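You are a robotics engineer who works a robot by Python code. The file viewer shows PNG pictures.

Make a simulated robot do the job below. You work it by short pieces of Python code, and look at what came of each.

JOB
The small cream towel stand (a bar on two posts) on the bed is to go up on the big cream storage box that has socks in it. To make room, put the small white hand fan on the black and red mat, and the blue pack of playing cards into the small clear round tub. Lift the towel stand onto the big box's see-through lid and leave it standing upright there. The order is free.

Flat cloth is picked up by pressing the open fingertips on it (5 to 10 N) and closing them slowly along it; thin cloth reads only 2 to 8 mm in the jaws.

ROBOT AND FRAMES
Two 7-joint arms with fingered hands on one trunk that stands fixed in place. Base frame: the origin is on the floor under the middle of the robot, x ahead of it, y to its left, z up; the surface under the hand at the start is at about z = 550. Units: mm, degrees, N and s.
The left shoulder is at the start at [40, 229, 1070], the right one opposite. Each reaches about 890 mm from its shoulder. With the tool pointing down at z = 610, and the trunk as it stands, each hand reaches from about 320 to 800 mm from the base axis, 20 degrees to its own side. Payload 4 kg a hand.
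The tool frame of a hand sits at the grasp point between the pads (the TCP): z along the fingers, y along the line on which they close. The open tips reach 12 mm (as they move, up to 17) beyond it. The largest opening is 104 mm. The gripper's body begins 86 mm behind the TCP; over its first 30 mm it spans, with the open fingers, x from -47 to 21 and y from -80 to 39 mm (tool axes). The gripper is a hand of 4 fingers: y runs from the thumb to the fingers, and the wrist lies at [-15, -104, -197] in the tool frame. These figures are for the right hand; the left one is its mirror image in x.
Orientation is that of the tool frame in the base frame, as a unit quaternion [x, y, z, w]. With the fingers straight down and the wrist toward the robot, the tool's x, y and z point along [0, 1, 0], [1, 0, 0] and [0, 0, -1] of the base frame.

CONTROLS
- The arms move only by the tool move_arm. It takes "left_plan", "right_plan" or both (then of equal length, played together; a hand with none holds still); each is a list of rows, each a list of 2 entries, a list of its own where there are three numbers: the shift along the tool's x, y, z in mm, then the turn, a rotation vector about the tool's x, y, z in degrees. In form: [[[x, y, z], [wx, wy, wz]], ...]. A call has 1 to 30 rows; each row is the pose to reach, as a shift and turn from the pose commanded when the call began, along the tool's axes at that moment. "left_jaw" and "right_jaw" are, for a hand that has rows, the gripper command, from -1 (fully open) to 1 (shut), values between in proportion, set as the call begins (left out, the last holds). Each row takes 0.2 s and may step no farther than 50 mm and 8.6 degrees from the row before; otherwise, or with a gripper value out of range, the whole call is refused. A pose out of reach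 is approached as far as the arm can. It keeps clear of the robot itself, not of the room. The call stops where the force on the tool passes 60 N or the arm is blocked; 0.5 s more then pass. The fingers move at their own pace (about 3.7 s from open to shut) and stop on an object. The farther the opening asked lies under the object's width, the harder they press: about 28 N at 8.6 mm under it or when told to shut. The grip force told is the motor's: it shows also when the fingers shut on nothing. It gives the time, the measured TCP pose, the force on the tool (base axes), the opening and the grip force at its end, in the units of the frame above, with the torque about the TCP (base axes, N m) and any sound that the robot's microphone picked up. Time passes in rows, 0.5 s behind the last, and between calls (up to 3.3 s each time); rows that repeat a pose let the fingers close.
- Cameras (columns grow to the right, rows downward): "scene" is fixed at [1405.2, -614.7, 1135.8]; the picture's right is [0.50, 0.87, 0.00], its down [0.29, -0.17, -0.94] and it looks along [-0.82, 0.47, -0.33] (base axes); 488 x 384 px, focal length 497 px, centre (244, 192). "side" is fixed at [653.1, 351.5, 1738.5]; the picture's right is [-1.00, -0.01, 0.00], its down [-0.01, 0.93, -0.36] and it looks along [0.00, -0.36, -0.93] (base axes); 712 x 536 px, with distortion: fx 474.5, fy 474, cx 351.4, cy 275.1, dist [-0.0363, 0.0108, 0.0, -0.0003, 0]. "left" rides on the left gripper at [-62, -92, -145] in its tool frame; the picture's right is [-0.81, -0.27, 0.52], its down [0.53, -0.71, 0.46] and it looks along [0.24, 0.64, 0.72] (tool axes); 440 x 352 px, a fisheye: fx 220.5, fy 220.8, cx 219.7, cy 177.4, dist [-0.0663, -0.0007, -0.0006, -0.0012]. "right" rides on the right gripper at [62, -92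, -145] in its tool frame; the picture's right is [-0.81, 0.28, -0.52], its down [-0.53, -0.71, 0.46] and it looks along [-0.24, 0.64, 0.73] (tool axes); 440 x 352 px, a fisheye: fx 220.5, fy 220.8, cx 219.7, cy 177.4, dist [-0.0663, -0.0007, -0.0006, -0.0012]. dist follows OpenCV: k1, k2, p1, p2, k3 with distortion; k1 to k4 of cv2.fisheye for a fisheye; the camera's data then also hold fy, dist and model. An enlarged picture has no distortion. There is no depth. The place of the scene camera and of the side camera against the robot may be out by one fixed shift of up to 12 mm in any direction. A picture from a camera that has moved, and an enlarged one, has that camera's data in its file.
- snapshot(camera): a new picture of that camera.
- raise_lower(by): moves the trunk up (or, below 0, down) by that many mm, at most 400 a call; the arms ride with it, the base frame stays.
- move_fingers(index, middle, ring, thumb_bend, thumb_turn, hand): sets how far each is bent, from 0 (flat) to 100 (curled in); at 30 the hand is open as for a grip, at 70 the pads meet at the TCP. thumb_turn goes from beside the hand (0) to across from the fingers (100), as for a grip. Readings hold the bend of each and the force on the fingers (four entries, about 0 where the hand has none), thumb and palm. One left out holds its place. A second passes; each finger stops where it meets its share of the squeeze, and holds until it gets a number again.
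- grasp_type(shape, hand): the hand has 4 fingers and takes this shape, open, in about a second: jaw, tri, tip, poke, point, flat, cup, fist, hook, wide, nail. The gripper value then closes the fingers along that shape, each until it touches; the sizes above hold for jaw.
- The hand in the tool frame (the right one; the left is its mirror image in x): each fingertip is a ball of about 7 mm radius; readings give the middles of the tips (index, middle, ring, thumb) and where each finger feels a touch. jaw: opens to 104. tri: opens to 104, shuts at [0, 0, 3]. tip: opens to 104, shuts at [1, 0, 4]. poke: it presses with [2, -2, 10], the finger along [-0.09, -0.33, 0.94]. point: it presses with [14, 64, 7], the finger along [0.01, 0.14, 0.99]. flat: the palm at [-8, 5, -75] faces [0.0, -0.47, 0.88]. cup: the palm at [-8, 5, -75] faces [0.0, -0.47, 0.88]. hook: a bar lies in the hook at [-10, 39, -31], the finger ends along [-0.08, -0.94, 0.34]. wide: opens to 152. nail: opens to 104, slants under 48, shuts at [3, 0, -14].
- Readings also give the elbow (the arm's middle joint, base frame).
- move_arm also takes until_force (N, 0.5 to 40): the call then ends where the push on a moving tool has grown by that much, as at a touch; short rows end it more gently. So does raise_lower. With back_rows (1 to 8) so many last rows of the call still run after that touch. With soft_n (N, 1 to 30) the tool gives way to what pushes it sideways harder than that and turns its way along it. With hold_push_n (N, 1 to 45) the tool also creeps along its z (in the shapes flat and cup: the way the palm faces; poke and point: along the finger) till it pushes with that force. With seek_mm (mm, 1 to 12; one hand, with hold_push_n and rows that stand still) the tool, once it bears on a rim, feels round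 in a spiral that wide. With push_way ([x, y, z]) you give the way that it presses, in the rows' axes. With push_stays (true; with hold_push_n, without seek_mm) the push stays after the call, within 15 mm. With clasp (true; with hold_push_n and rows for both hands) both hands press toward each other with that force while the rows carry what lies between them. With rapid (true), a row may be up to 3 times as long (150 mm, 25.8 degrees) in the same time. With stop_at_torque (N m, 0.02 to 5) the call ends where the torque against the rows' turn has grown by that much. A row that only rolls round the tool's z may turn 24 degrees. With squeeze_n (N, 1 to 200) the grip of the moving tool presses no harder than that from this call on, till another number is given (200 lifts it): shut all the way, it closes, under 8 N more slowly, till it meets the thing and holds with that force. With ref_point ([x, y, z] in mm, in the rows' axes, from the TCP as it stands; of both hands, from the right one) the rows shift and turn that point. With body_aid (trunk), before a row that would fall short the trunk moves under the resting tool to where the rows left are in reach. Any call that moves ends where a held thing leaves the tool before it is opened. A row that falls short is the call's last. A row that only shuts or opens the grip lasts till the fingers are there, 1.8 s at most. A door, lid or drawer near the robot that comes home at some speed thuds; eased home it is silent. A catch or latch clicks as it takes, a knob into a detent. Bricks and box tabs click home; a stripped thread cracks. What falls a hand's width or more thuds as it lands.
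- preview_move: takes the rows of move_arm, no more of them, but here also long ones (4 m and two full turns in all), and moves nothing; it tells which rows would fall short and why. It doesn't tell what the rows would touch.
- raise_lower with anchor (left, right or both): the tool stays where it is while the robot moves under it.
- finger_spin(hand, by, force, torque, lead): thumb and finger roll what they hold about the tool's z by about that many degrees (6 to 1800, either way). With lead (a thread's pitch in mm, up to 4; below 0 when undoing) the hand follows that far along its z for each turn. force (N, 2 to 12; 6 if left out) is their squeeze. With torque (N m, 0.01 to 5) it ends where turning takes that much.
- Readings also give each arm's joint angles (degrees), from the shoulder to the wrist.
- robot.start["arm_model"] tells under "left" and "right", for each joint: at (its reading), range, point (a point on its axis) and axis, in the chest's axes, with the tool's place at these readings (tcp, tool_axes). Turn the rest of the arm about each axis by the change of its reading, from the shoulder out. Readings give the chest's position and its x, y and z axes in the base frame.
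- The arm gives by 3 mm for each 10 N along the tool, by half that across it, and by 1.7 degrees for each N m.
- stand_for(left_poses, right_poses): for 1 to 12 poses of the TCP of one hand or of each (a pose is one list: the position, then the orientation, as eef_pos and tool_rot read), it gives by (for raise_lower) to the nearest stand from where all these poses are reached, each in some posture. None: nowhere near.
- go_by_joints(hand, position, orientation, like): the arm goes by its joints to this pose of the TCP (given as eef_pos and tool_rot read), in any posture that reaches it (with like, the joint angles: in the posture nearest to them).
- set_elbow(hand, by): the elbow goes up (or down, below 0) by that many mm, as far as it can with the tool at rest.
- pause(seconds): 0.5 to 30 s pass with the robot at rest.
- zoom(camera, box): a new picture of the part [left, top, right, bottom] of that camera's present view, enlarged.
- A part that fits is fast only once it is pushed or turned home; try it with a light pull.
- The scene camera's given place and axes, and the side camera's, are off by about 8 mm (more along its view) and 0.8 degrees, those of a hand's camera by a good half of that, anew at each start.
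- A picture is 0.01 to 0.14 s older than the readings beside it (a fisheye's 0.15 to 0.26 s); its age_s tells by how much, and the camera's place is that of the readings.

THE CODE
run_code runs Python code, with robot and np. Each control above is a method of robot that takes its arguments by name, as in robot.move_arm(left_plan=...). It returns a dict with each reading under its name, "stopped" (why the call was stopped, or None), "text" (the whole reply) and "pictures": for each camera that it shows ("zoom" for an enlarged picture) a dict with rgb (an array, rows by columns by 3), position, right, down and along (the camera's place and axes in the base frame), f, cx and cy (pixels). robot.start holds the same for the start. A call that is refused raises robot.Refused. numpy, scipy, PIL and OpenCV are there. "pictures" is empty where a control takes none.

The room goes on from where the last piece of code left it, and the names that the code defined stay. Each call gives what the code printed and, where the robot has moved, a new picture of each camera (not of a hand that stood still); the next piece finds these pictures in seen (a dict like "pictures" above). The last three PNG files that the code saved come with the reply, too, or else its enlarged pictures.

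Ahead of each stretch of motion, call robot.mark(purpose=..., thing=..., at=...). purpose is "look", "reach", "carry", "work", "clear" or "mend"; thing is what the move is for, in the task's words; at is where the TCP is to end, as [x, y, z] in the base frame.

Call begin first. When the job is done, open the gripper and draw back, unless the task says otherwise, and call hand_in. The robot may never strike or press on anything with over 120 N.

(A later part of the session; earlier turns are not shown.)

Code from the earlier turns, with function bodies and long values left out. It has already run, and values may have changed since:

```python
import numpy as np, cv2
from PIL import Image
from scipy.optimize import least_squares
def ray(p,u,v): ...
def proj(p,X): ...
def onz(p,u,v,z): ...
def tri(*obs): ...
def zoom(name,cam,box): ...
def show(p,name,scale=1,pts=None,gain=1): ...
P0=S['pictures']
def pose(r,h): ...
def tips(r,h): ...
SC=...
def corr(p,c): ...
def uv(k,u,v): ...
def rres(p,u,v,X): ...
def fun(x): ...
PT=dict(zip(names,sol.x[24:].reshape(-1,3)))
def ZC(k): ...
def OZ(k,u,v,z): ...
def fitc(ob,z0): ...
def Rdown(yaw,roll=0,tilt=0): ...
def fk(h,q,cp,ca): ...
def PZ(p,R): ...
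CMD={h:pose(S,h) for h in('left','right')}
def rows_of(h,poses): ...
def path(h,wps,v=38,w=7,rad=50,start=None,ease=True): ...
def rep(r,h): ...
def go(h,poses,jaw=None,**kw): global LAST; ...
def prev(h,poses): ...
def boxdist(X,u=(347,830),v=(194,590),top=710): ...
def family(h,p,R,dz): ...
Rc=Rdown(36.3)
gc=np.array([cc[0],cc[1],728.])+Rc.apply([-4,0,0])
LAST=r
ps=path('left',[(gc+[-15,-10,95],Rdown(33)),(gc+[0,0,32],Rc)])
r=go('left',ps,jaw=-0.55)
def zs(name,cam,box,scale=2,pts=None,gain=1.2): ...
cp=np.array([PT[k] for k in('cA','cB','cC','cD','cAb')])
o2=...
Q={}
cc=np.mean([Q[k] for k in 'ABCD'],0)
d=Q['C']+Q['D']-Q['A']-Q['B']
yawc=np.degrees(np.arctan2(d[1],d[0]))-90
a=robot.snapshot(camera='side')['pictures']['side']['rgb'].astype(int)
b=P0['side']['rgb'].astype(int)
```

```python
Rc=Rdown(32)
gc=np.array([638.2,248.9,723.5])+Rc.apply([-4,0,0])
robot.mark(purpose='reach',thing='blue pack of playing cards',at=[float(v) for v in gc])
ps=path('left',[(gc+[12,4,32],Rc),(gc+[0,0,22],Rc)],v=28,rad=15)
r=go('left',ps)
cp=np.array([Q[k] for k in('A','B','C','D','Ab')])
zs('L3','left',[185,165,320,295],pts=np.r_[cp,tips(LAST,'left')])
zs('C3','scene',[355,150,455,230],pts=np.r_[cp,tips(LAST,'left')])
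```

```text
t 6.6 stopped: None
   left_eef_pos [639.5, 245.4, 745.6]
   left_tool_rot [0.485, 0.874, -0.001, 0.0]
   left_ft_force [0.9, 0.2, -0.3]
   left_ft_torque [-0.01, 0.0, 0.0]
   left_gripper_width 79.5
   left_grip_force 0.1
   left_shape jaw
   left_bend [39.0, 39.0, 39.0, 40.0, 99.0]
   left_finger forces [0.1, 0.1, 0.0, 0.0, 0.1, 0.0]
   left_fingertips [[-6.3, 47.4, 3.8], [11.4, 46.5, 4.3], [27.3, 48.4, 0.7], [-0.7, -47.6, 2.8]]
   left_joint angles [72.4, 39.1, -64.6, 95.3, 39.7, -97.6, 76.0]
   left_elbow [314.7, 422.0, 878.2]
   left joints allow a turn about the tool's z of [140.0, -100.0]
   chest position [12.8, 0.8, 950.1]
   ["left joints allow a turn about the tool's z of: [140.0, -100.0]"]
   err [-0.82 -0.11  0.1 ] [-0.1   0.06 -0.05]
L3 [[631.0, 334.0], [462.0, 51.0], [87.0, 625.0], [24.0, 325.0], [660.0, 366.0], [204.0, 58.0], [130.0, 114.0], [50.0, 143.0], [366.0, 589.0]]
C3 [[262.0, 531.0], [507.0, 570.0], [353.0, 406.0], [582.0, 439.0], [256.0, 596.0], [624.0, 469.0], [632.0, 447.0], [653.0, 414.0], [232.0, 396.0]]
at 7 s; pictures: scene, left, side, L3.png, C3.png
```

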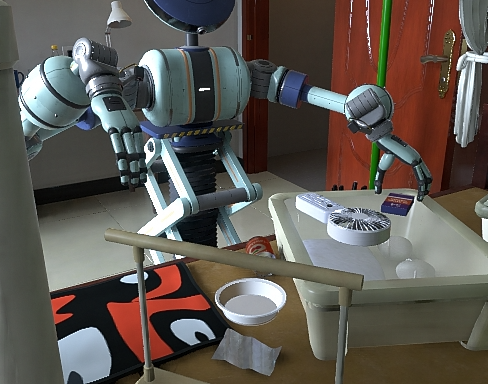

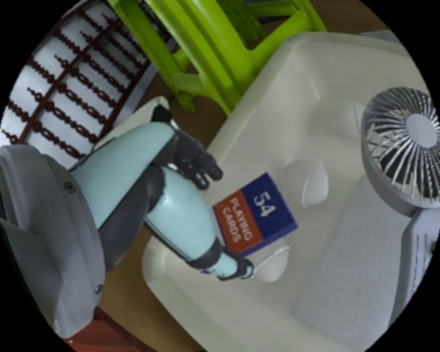

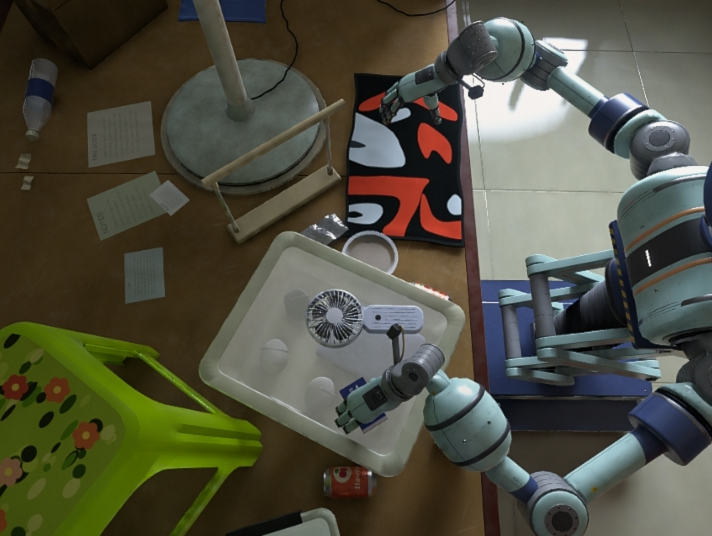

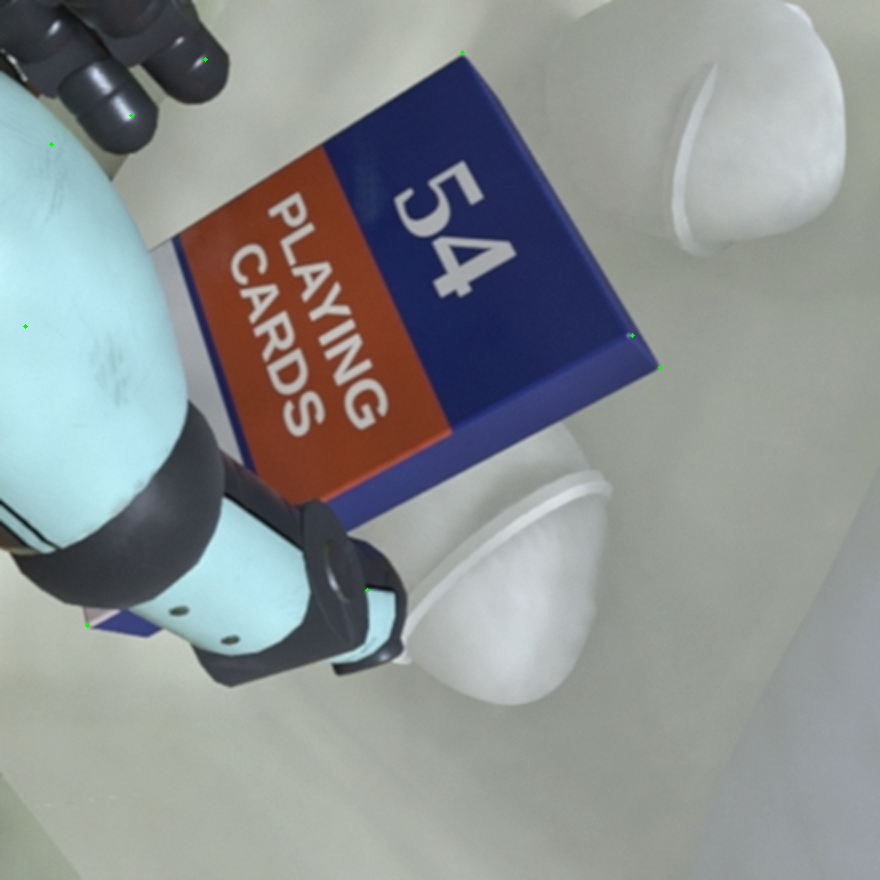

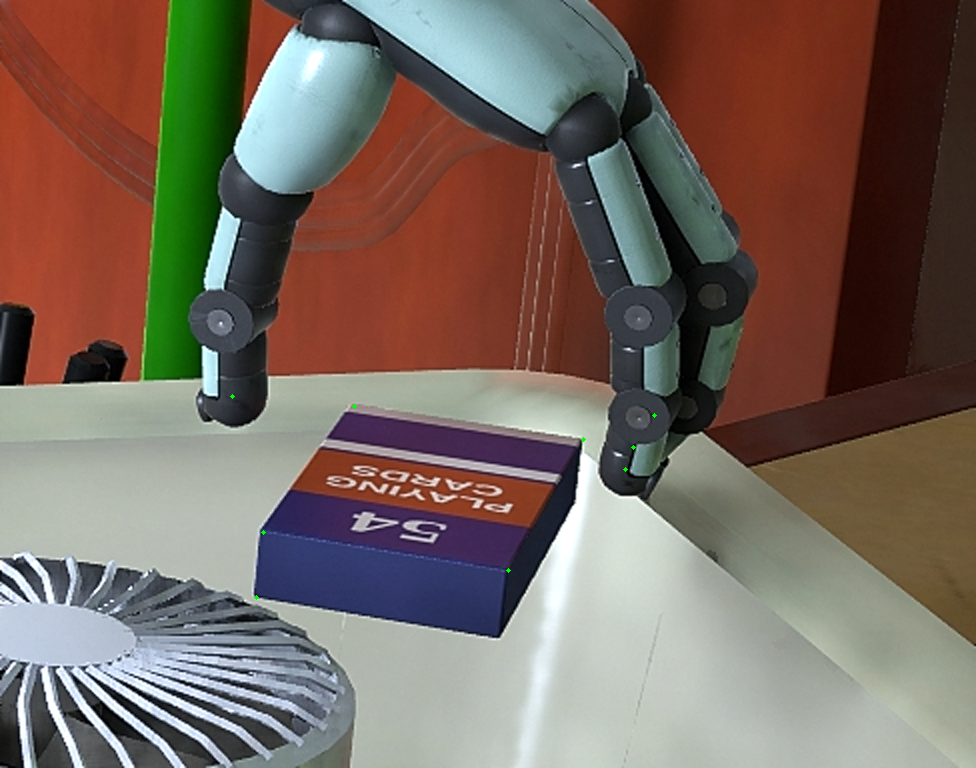

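```python
gc[2]=723.0
ps=[(gc+[0,0,dz],Rc) for dz in(14,6,1.5,0)]
r=go('left',ps)
r=go('left',[(gc,Rc)]*2,jaw=1,squeeze_n=14)
```

```text
t 7.7 stopped: None
   left_eef_pos [637.9, 246.5, 721.9]
   left_tool_rot [0.486, 0.874, 0.0, -0.001]
   left_ft_force [-0.6, -0.5, -0.2]
   left_ft_torque [0.02, -0.01, 0.02]
   left_gripper_width 79.5
   left_grip_force 0.0
   left_shape jaw
   left_bend [39.0, 39.0, 39.0, 40.0, 99.0]
   left_finger forces [0.0, 0.1, 0.0, 0.1, 0.0, 0.1]
   left_fingertips [[-6.3, 47.4, 3.8], [11.4, 46.5, 4.3], [27.3, 48.4, 0.7], [-0.7, -47.6, 2.8]]
   left_joint angles [70.2, 39.1, -65.2, 95.1, 38.1, -95.7, 76.8]
   left_elbow [311.1, 424.5, 865.0]
   left joints allow a turn about the tool's z of [140.0, -100.0]
   chest position [12.7, 0.7, 950.1]
   ["left joints allow a turn about the tool's z of: [140.0, -100.0]"]
   err [-2.42  0.99 -1.1 ] [ 0.06  0.1  -0.15]
t 9.6 stopped: None
   left_eef_pos [638.0, 246.4, 722.2]
   left_tool_rot [0.486, 0.874, -0.001, 0.0]
   left_ft_force [0.1, 0.8, 0.1]
   left_mean force [0.13, -0.07, 0.01]
   left_ft_torque [0.03, 0.0, 0.02]
   left_gripper_width 51.7
   left_grip_force 13.7
   left_shape jaw
   left_bend [50.0, 50.0, 51.0, 50.0, 100.0]
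   left_finger forces [7.6, 4.1, 1.8, 0.1, 13.5, 0.1]
   left_fingertips [[-6.2, 32.1, 4.2], [10.7, 33.1, 4.3], [27.1, 32.5, 0.8], [-1.5, -35.1, 2.6]]
   left_touch [[-5.8, 27.9, 4.0], [10.5, 27.5, 3.9], [25.9, 28.2, -0.2], [-1.4, -29.7, 3.3]]
   left_joint angles [70.2, 39.1, -65.2, 95.1, 38.1, -95.7, 76.8]
   left_elbow [311.1, 424.5, 865.0]
   left joints allow a turn about the tool's z of [140.0, -100.0]
   chest position [12.7, 0.7, 950.1]
   ["left joints allow a turn about the tool's z of: [140.0, -100.0]"]
   err [-2.32  0.89 -0.8 ] [-0.1   0.06 -0.15]
at 10 s; pictures: scene, left, side
```

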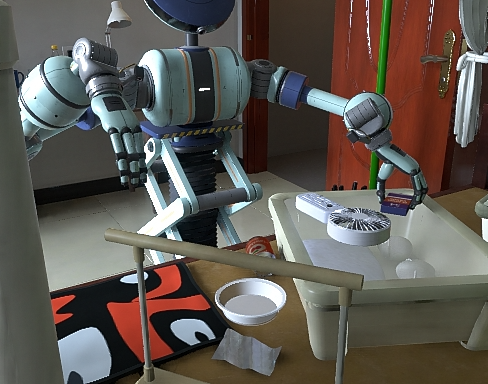

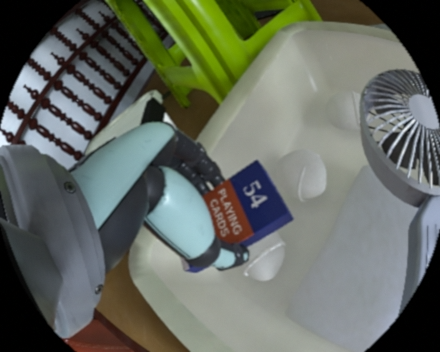

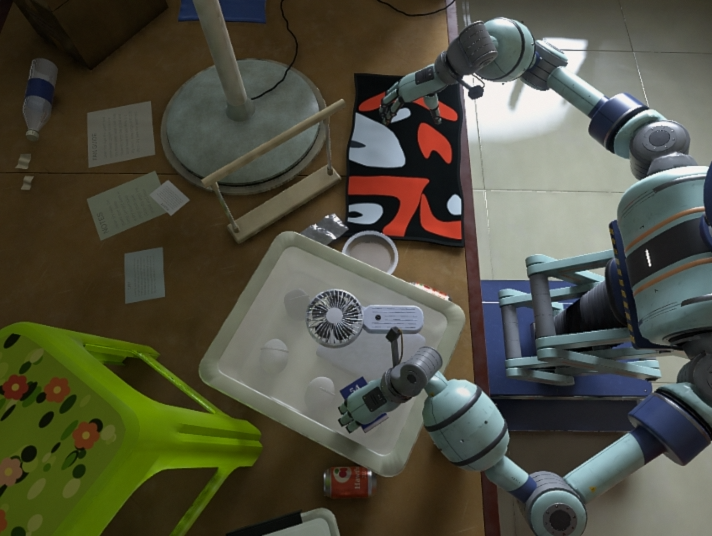

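```python
Rt=Rdown(-3)
tubc=np.array([622.7,-150.8,565.])
gt=tubc-Rt.apply([2,-1,0])
ps=path('left',[(gc+[0,0,80],Rdown(30)),([630,60,815],Rdown(10)),([620,-170,795],Rdown(-8)),([618,-170,690],Rdown(-6)),(gt+[-1,-5,60],Rt)],rad=45)
t=prev('left',ps)['text'];print(len(ps),t)
print(prev('left',[ps[i] for i in range(2,len(ps),3)]+[(gt,Rt)])['text'])
if t.startswith('every'):
    robot.mark(purpose='carry',thing='blue pack of playing cards',at=[float(v) for v in gt])
    r=go('left',ps)
```

```text
20 every row is in reach
left fingertips at the last pose, as now bent (base frame): [[653.0, -165.0, 620.0], [654.0, -148.0, 620.0], [655.0, -131.0, 624.0], [586.0, -156.0, 621.0]]
every row is in reach
left fingertips at the last pose, as now bent (base frame): [[654.0, -160.0, 560.0], [655.0, -143.0, 560.0], [656.0, -126.0, 564.0], [587.0, -151.0, 561.0]]
t 14.0 stopped: None
   left_eef_pos [621.8, -158.0, 623.1]
   left_tool_rot [0.727, 0.687, -0.001, 0.002]
   left_ft_force [0.2, -0.7, -0.8]
   left_ft_torque [0.02, 0.0, -0.03]
   left_gripper_width 51.2
   left_grip_force 13.8
   left_shape jaw
   left_bend [51.0, 50.0, 51.0, 49.0, 100.0]
   left_finger forces [7.5, 4.2, 2.1, 0.1, 13.8, 0.1]
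   left_fingertips [[-6.2, 32.1, 4.2], [10.7, 33.1, 4.3], [28.0, 33.6, 0.6], [0.0, -35.1, 2.5]]
   left_touch [[-5.9, 28.4, 4.3], [11.4, 28.3, 4.2], [26.7, 27.3, 0.9], [0.2, -30.7, 2.9]]
   left_joint angles [77.7, -9.0, -93.2, 59.1, 43.6, -69.5, 75.1]
   left_elbow [367.9, 145.4, 872.7]
   left joints allow a turn about the tool's z of [80.0, -20.0]
   chest position [13.6, -0.3, 946.2]
   ["left joints allow a turn about the tool's z of: [80.0, -20.0]"]
   err [-0.79 -0.15 -1.9 ] [-0.25 -0.07 -0.24]
at 14 s; pictures: scene, left, side
```

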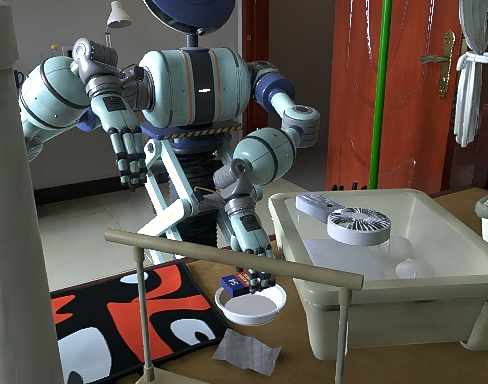

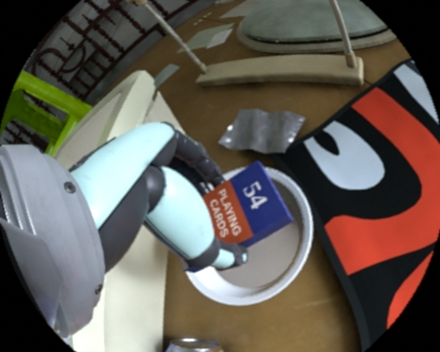

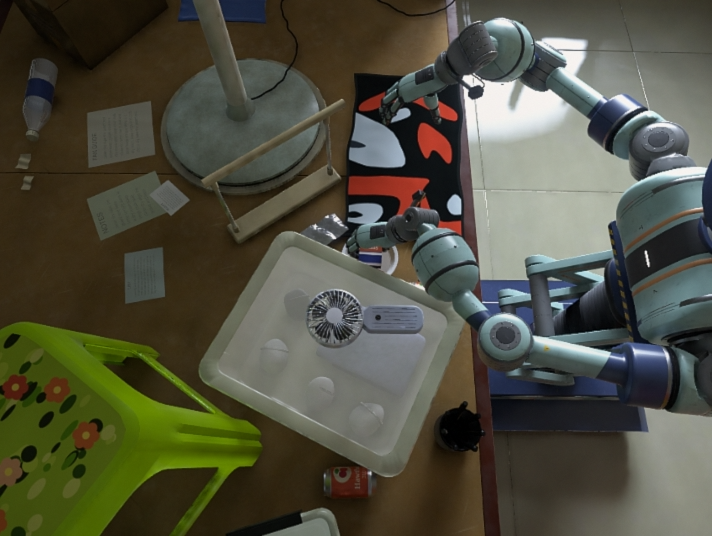

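```python
p,R=pose(LAST,'left')
loc=np.array([[2+a*49.5,-1+b*28.5,c] for a,b,c in[(-1,-1,-4.3),(-1,1,-4.3),(1,-1,-4.3),(1,1,-4.3),(-1,-1,13),(-1,1,13),(1,1,13)]])
cp=p+R.apply(loc)
def circ(c,r,n=24): t=np.linspace(0,2*np.pi,n,endpoint=False);return np.array(c)+r*np.stack([np.cos(t),np.sin(t),0*t],1)
pts=np.r_[cp,circ([622.6,-150.8,583.7],75.2,12),circ([622.8,-151,551.8],56.3,12)]
zs('L4','left',[175,150,325,312],pts=pts)
zs('C4','scene',[200,250,300,332],pts=pts)
family('left',gt,Rt,-124)
e=np.array(LAST['left_elbow']);w=p+R.apply([15,-104,-197]);print(min(boxdist(w+(e-w)*t) for t in np.linspace(0,1,30)))
```

```text
L4 [[559.0, 297.0], [420.0, 60.0], [91.0, 553.0], [50.0, 299.0], [587.0, 327.0], [451.0, 100.0], [99.0, 321.0], [237.0, 138.0], [145.0, 237.0], [92.0, 369.0], [93.0, 519.0], [162.0, 662.0], [308.0, 750.0], [498.0, 724.0], [651.0, 568.0], [691.0, 355.0], [622.0, 182.0], [495.0, 93.0], [359.0, 84.0], [314.0, 228.0], [247.0, 299.0], [213.0, 395.0], [222.0, 500.0], [280.0, 594.0], [382.0, 644.0], [503.0, 621.0], [596.0, 525.0], [624.0, 393.0], [583.0, 277.0], [500.0, 208.0], [403.0, 194.0]]
C4 [[214.0, 257.0], [325.0, 377.0], [603.0, 160.0], [728.0, 269.0], [215.0, 326.0], [326.0, 447.0], [726.0, 338.0], [677.0, 595.0], [796.0, 522.0], [827.0, 429.0], [770.0, 343.0], [646.0, 284.0], [488.0, 263.0], [331.0, 286.0], [211.0, 347.0], [160.0, 434.0], [198.0, 527.0], [322.0, 598.0], [500.0, 624.0], [627.0, 679.0], [715.0, 624.0], [741.0, 552.0], [700.0, 485.0], [608.0, 438.0], [489.0, 421.0], [371.0, 439.0], [282.0, 488.0], [246.0, 556.0], [276.0, 627.0], [368.0, 681.0], [498.0, 700.0]]
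  L 629 [ 520.52 -132.43  762.  ] [(-60, -22, 57), (-40, -19, 67), (-20, -17, 80), (0, -17, 91), (20, -19, 100), (40, -23, 106)]
132.68174730674568
at 14 s; pictures: L4.png, C4.png
```

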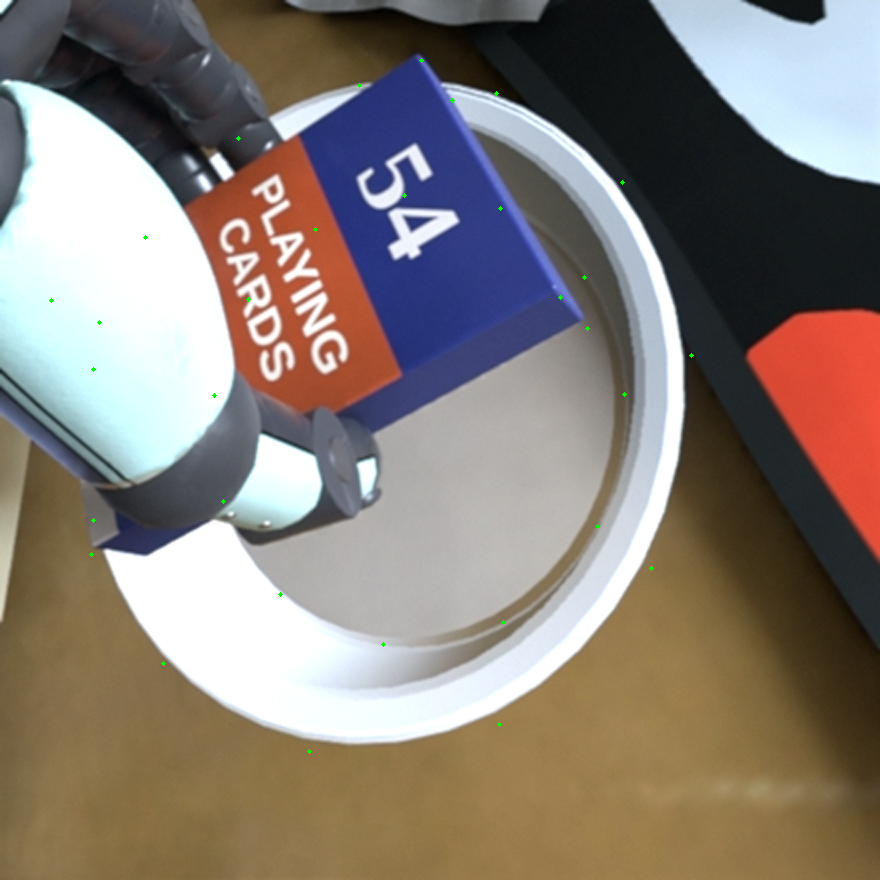

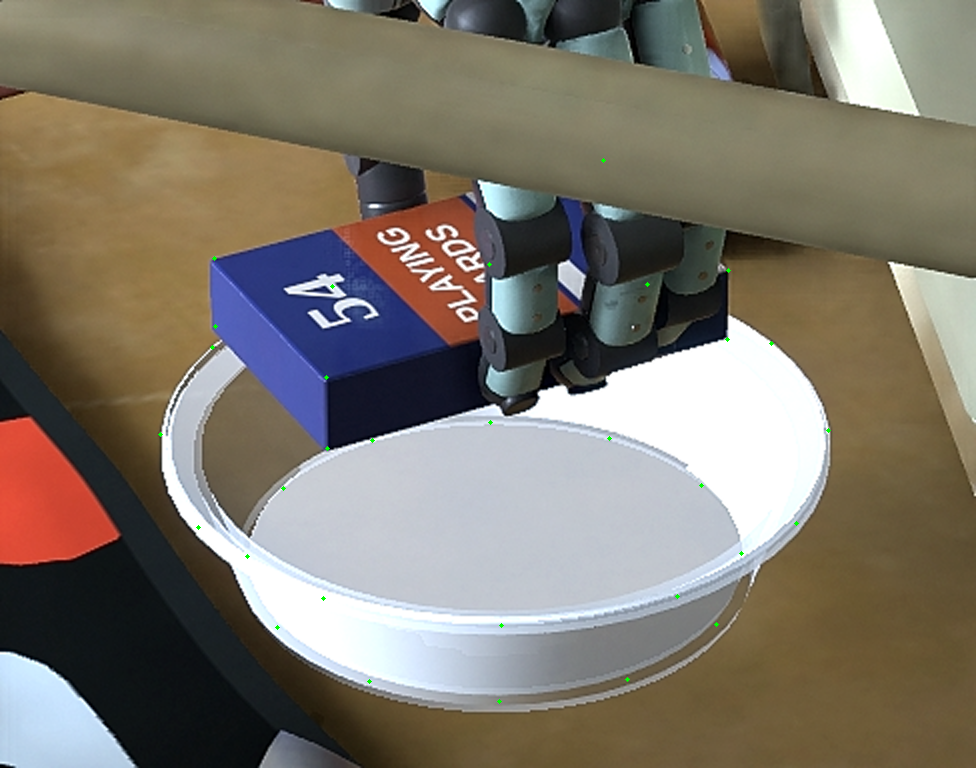

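```python
gt=tubc-Rt.apply([2,-0.5,0])+[1,0.3,0]
ps=[(gt+[0,-2,48],Rt),(gt+[0,0,32],Rt),(gt+[0,0,19],Rt),(gt+[0,0,12],Rt)]
r=go('left',ps)
p,R=pose(r,'left');print('pack centre',p+R.apply([2,-.5,13]))
e=np.array(r['left_elbow']);w=p+R.apply([15,-104,-197]);cl=min(boxdist(w+(e-w)*t) for t in np.linspace(0,1,30));print(cl)
off=(tubc-(p+R.apply([2,-.5,13])))*[1,1,0]
if not r['stopped'] and cl>85 and np.linalg.norm(r['left_ft_force'])<4:
    gt=gt+off
    r=go('left',[(gt+[0,0,dz],Rt) for dz in(8,5,3,1,-0.5,-2)],until_force=3)
p,R=pose(r,'left');print('pack centre',p+R.apply([2,-.5,13]))
zs('L5','left',[175,140,325,302]);zs('C5','scene',[200,250,300,332])
```

```text
t 15.8 stopped: None
   left_eef_pos [623.4, -151.1, 576.6]
   left_tool_rot [0.727, 0.687, -0.001, 0.002]
   left_ft_force [0.2, -0.7, -0.1]
   left_ft_torque [-0.02, -0.03, -0.01]
   left_gripper_width 51.2
   left_grip_force 14.4
   left_shape jaw
   left_bend [51.0, 51.0, 51.0, 49.0, 100.0]
   left_finger forces [7.9, 3.8, 2.4, 0.0, 14.2, 0.0]
   left_fingertips [[-6.2, 32.1, 4.2], [11.1, 31.5, 3.7], [27.0, 31.9, 0.0], [0.3, -35.8, 2.7]]
   left_touch [[-6.0, 28.6, 4.0], [10.8, 27.3, 3.8], [27.6, 27.3, -0.2], [0.2, -30.7, 2.8]]
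   left_joint angles [73.2, -9.5, -94.7, 55.4, 40.2, -65.3, 75.5]
   left_elbow [360.0, 142.4, 847.5]
   left joints allow a turn about the tool's z of [70.0, -20.0]
   chest position [13.5, -0.3, 946.2]
   ["left joints allow a turn about the tool's z of: [70.0, -20.0]"]
   err [-0.69  1.42 -0.4 ] [-0.25 -0.07 -0.24]
pack centre [ 623.03 -149.13  563.59]
94.50628484099258
t 16.8 stopped: stopped in row 3 (left hand): the force on the tool changed by as much as was asked; the commanded pose now lies on the row's line, as far along as the tool got
   left_eef_pos [623.0, -152.0, 576.1]
   left_tool_rot [0.726, 0.688, -0.001, 0.002]
   left_ft_force [-0.5, 0.4, -0.8]
   left_ft_torque [0.03, -0.01, 0.0]
   left_gripper_width 51.5
   left_grip_force 14.3
   left_shape jaw
   left_bend [51.0, 51.0, 51.0, 49.0, 100.0]
   left_finger forces [8.0, 4.1, 2.2, 0.1, 14.2, 0.1]
   left_fingertips [[-6.2, 32.1, 4.2], [11.1, 31.5, 3.7], [27.0, 31.9, 0.0], [0.3, -35.8, 2.7]]
   left_touch [[-5.4, 27.7, 4.1], [11.0, 26.4, 4.4], [27.5, 27.2, -0.2], [0.8, -30.5, 3.7]]
   left_joint angles [73.0, -9.8, -94.6, 54.9, 40.0, -65.3, 75.3]
   left_elbow [357.6, 140.7, 848.5]
   left joints allow a turn about the tool's z of [70.0, -20.0]
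   chest position [13.3, -0.2, 946.2]
   ["left joints allow a turn about the tool's z of: [70.0, -20.0]", "stopped in row 3 (left hand): the force on the tool changed by as much as was asked; the commanded pose now lies on the row's line, as far along as the tool got"]
   err [-0.76  2.19 13.1 ] [-0.25 -0.07 -0.08]
pack centre [ 622.63 -150.03  563.09]
at 17 s; pictures: scene, left, side, L5.png, C5.png
```

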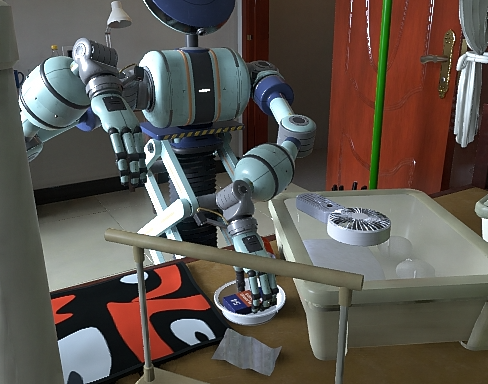

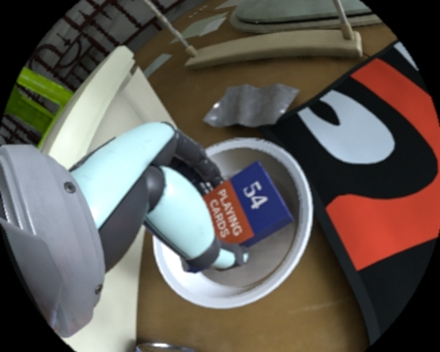

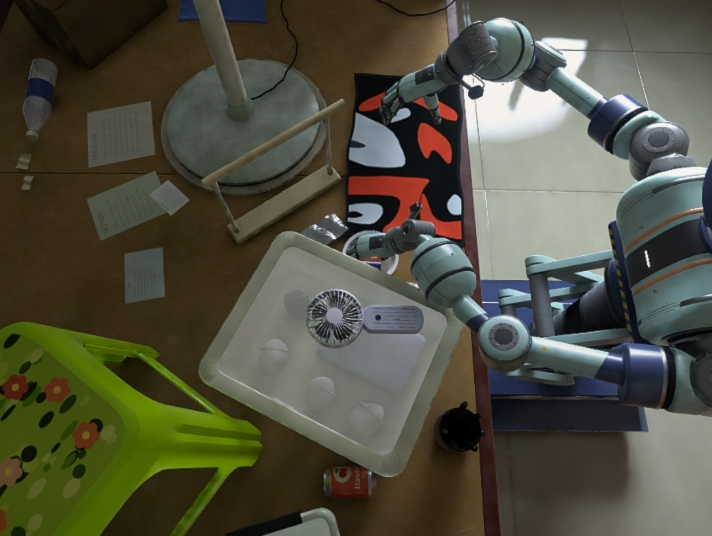

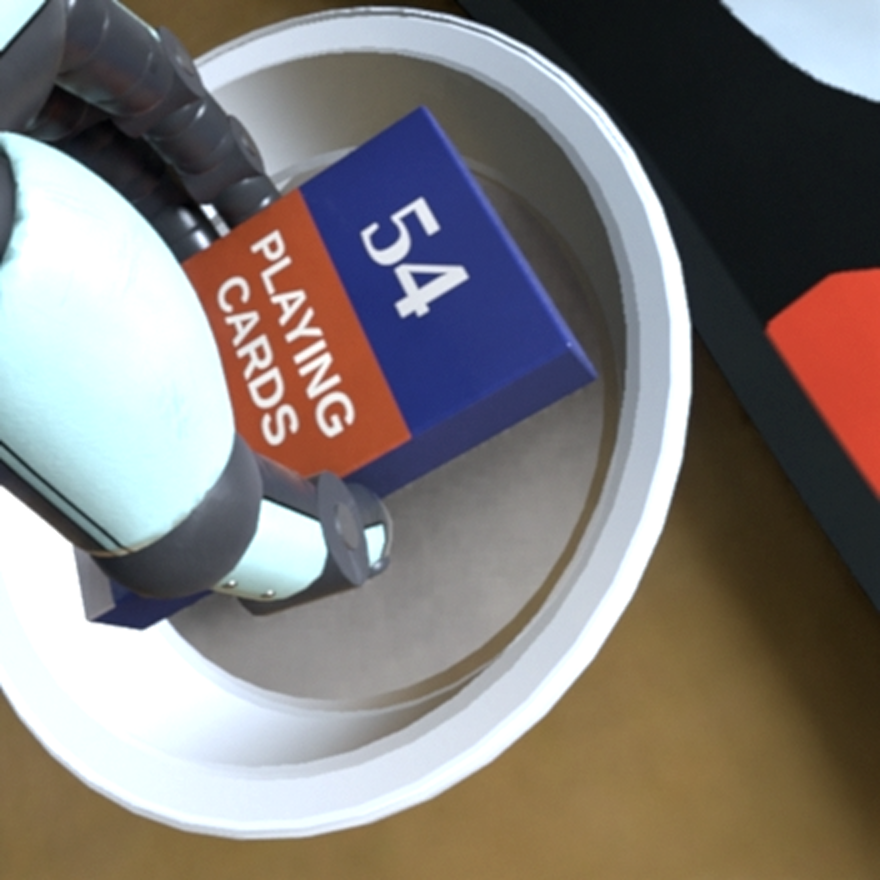

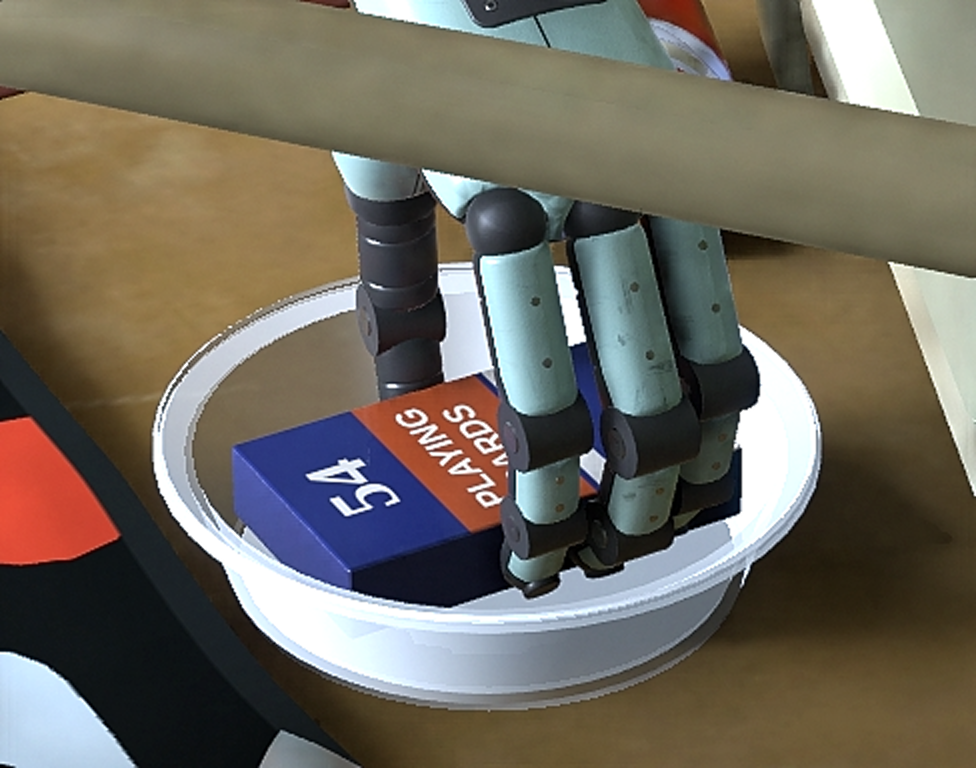

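```python
o5={'A':[('L5',571,344),('C5',233,446)],'B':[('L5',422,105),('C5',352,572)],'Ab':[('L5',599,378),('C5',235,513)]}
for n,ob in o5.items(): print(n,tri(*[(ZC(k),*uv(k,u,v)) for k,u,v in ob]))
zt=580.4
print('L',OZ('L5',571,344,zt),OZ('L5',422,105,zt),OZ('L5',88,620,zt),(OZ('L5',422,105,zt)+OZ('L5',88,620,zt))/2)
print('C',OZ('C5',233,446,zt),OZ('C5',352,572,zt),OZ('C5',741,449,zt),(OZ('C5',233,446,zt)+OZ('C5',741,449,zt))/2)
def fitz(ob,z):
    s=least_squares(lambda x:[np.linalg.norm(OZ(k,u,v,z)[:2]-x[:2])-x[2] for k,u,v in ob],[620,-150,70]);return s.x,np.abs(s.fun).max()
print('tub L',fitz([('L5',692,370),('L5',380,6),('L5',275,838),('L5',0,690),('L5',600,652)],583))
print('tub L inner',fitz([('L5',626,340),('L5',370,53),('L5',275,767),('L5',545,632)],583))
print('tub C',fitz([('C5',152,455),('C5',821,435),('C5',460,263),('C5',485,625)],583.7))
print('floor L',fitz([('L5',605,400),('L5',340,701),('L5',178,628),('L5',545,570)],552))
zs('D5','side',[330,215,420,285],scale=1.3,gain=1.5)
zs('R5','right',[45,140,125,215],scale=2,gain=1.1)
```

```text
A (array([ 590.97, -199.76,  578.89]), [0.9, 0.9])
B (array([ 648.16, -201.43,  578.65]), [0.6, 0.6])
Ab (array([ 590.94, -199.63,  561.23]), [0.8, 0.8])
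L [ 590.68 -199.02  580.4 ] [ 647.03 -200.94  580.4 ] [ 594.39 -101.34  580.4 ] [ 620.71 -151.14  580.4 ]
C [ 593.07 -201.79  580.4 ] [ 650.51 -203.36  580.4 ] [ 652.63 -104.06  580.4 ] [ 622.85 -152.92  580.4 ]
tub L (array([ 621.73, -150.63,   75.22]), np.float64(0.42694838440782235))
tub L inner (array([ 618.86, -151.85,   64.54]), np.float64(1.2467170460203079))
tub C (array([ 621.57, -152.34,   75.47]), np.float64(0.14023527793695223))
floor L (array([ 621.73, -150.44,   55.64]), np.float64(0.7031406484091605))
at 17 s; pictures: D5.png, R5.png
```

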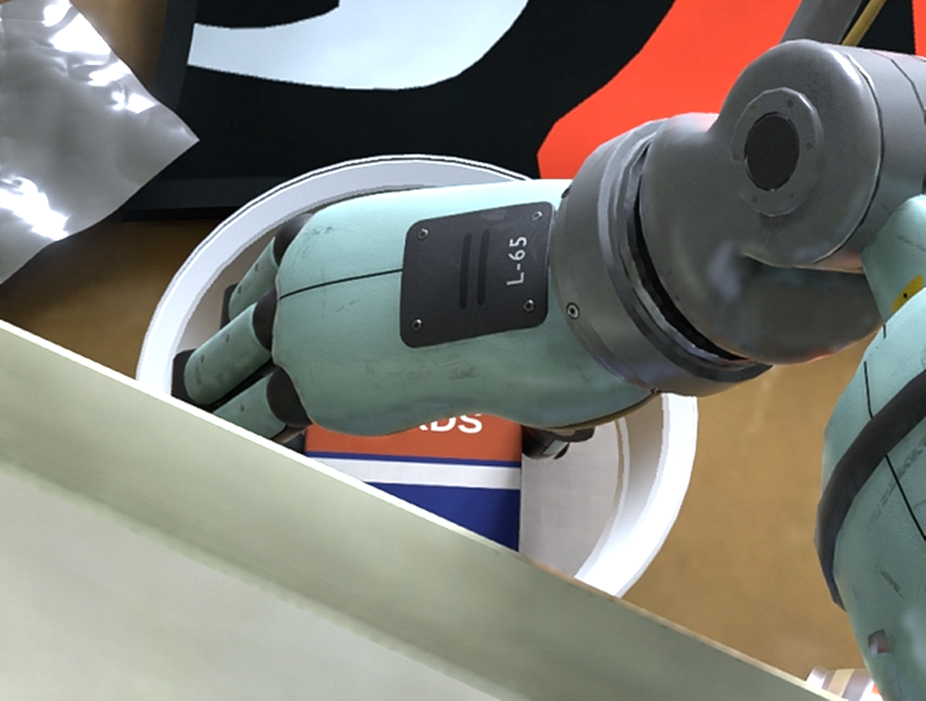

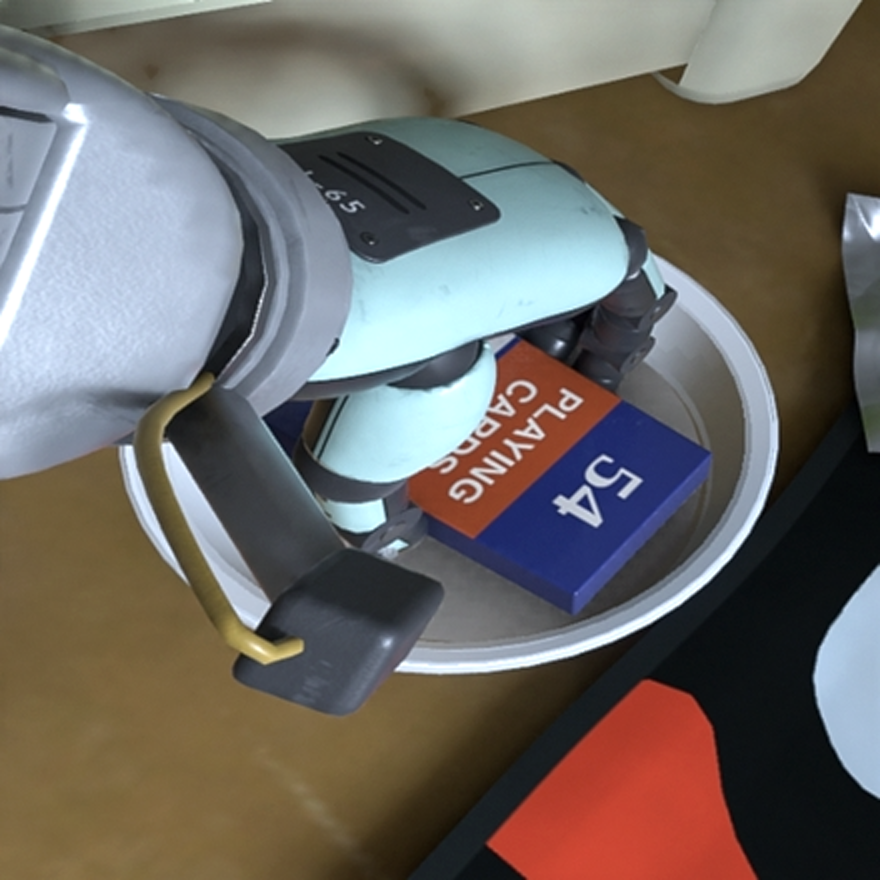

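```python
p0,R0=CMD['left']
r=go('left',[(p0+[0,0,-dz],R0) for dz in(1.5,3,4,4,4,4)],hold_push_n=2)
zs('L5','left',[175,140,325,302]);zs('C5','scene',[200,250,300,332])
```

```text
t 18.2 stopped: None
   left_eef_pos [623.2, -152.4, 575.8]
   left_tool_rot [0.727, 0.687, -0.001, 0.001]
   left_ft_force [0.1, -0.8, 0.4]
   left_mean force [-0.41, 0.83, 2.51]
   left_ft_torque [-0.02, 0.04, 0.0]
   left_gripper_width 51.5
   left_grip_force 13.8
   left_shape jaw
   left_bend [51.0, 51.0, 51.0, 49.0, 100.0]
   left_finger forces [8.0, 3.8, 2.2, 0.0, 14.4, 0.1]
   left_fingertips [[-6.2, 32.1, 4.2], [11.1, 31.5, 3.7], [27.0, 31.9, 0.0], [0.3, -35.8, 2.7]]
   left_touch [[-5.7, 26.6, 3.7], [10.5, 26.7, 3.6], [27.6, 27.3, -0.3], [0.3, -31.4, 3.0]]
   left_joint angles [72.9, -9.9, -94.5, 54.8, 39.9, -65.2, 75.2]
   left_elbow [360.9, 137.7, 846.3]
   left joints allow a turn about the tool's z of [70.0, -20.0]
   chest position [13.3, -0.2, 946.2]
   ["left joints allow a turn about the tool's z of: [70.0, -20.0]"]
   err [ 0.2 -0.4  3.7] [ 0.08  0.08 -0.16]
at 18 s; pictures: scene, side, L5.png, C5.png
```

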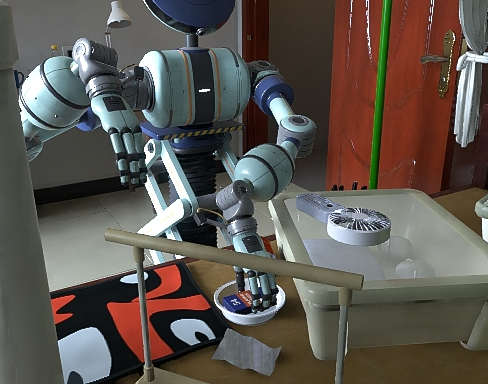

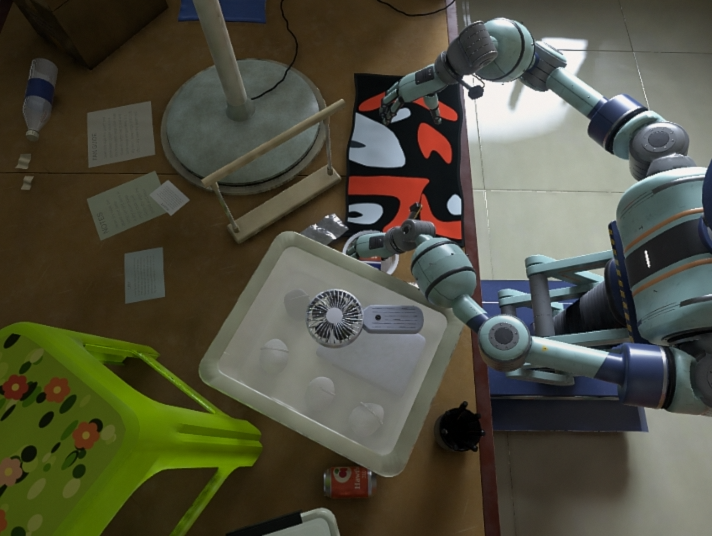

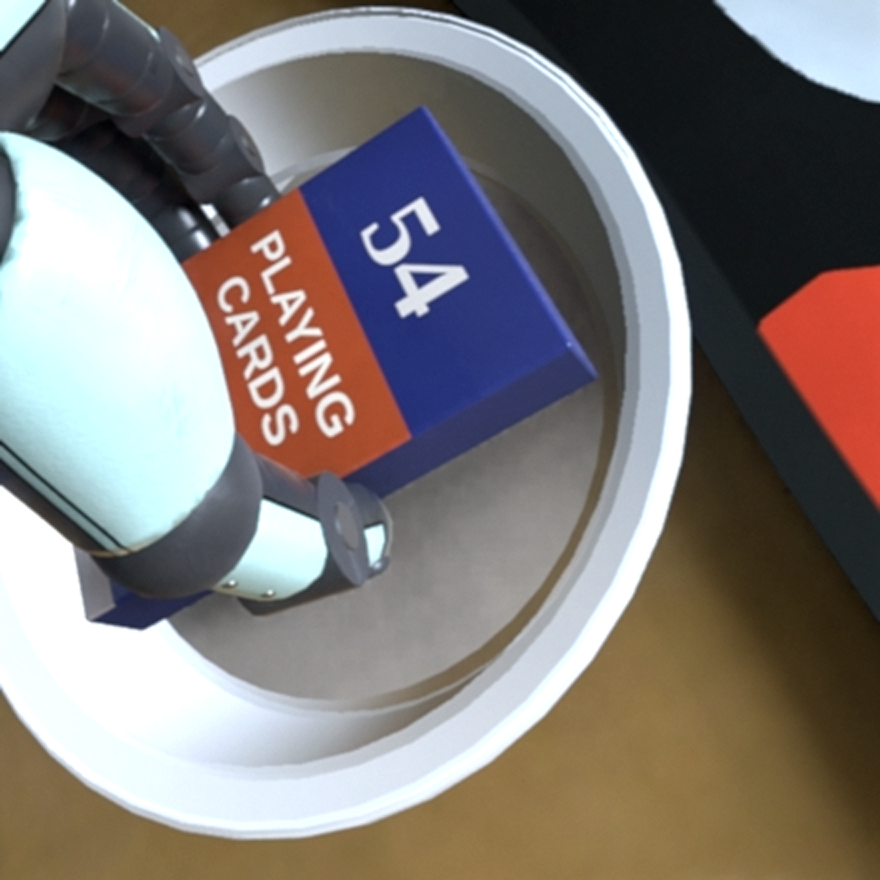

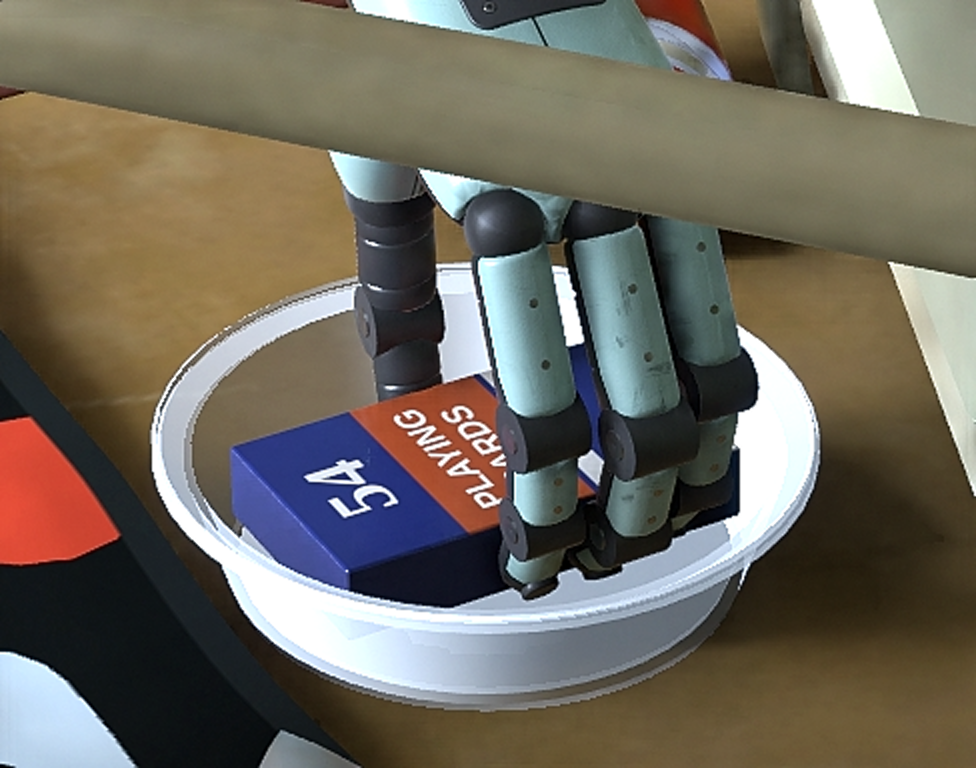

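```python
p0,R0=CMD['left']
park=np.array([490,260,835.])
ps=path('left',[(p0+[0,0,40],R0),([618,-168,690],Rdown(-6)),([612,-165,805],Rdown(-8)),([560,40,840],Rdown(-8)),(park,Rdown(-8))],rad=35)
t=prev('left',ps)['text'];print(len(ps),t)
if t.startswith('every'):
    robot.mark(purpose='clear',thing='blue pack of playing cards',at=[float(v) for v in park])
    r=go('left',[(p0,R0)],jaw=-0.27)
    if r['left_gripper_width']>60 and max(r['left_finger forces'])<1:
        r=go('left',ps)
zs('C5','scene',[200,250,300,332])
```

```text
20 every row is in reach
left fingertips at the last pose, as now bent (base frame): [[518.0, 247.0, 831.0], [520.0, 264.0, 831.0], [522.0, 280.0, 836.0], [451.0, 262.0, 833.0]]
t 19.6 stopped: None
   left_eef_pos [622.5, -153.5, 574.6]
   left_tool_rot [0.727, 0.687, -0.001, 0.001]
   left_ft_force [-0.1, -0.8, -0.4]
   left_mean force [-0.26, -0.25, 0.39]
   left_ft_torque [-0.01, 0.03, 0.02]
   left_gripper_width 65.8
   left_grip_force 0.1
   left_shape jaw
   left_bend [45.0, 45.0, 45.0, 44.0, 99.0]
   left_finger forces [0.0, 0.0, 0.0, 0.0, 0.0, 0.0]
   left_fingertips [[-6.1, 40.6, 3.9], [10.6, 39.3, 3.9], [26.7, 40.9, -0.3], [-0.3, -41.6, 3.2]]
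   left_joint angles [72.8, -10.0, -94.5, 54.7, 39.8, -65.2, 75.3]
   left_elbow [360.0, 139.8, 843.6]
   left joints allow a turn about the tool's z of [70.0, -20.0]
   chest position [13.4, -0.3, 946.2]
   ["left joints allow a turn about the tool's z of: [70.0, -20.0]"]
   err [-0.7 -1.1 -1.2] [0. 0. 0.]
t 24.1 stopped: None
   left_eef_pos [485.5, 257.5, 836.6]
   left_tool_rot [0.752, 0.659, 0.001, -0.003]
   left_ft_force [-1.0, -0.8, -0.6]
   left_ft_torque [-0.01, 0.02, -0.02]
   left_gripper_width 65.8
   left_grip_force 0.1
   left_shape jaw
   left_bend [45.0, 45.0, 45.0, 44.0, 99.0]
   left_finger forces [0.1, 0.1, 0.1, 0.0, 0.0, 0.0]
   left_fingertips [[-6.1, 40.6, 3.9], [10.6, 39.3, 3.9], [26.7, 40.9, -0.3], [-0.5, -41.0, 3.1]]
   left_joint angles [91.5, 67.8, -73.6, 127.2, 71.5, -80.6, 51.9]
   left_elbow [196.8, 538.2, 958.5]
   left joints allow a turn about the tool's z of [210.0, -140.0]
   chest position [12.4, 0.8, 945.4]
   ["left joints allow a turn about the tool's z of: [210.0, -140.0]"]
   err [-4.5 -2.5  1.6] [0.33 0.14 0.46]
at 24 s; pictures: scene, left, side, C5.png
```

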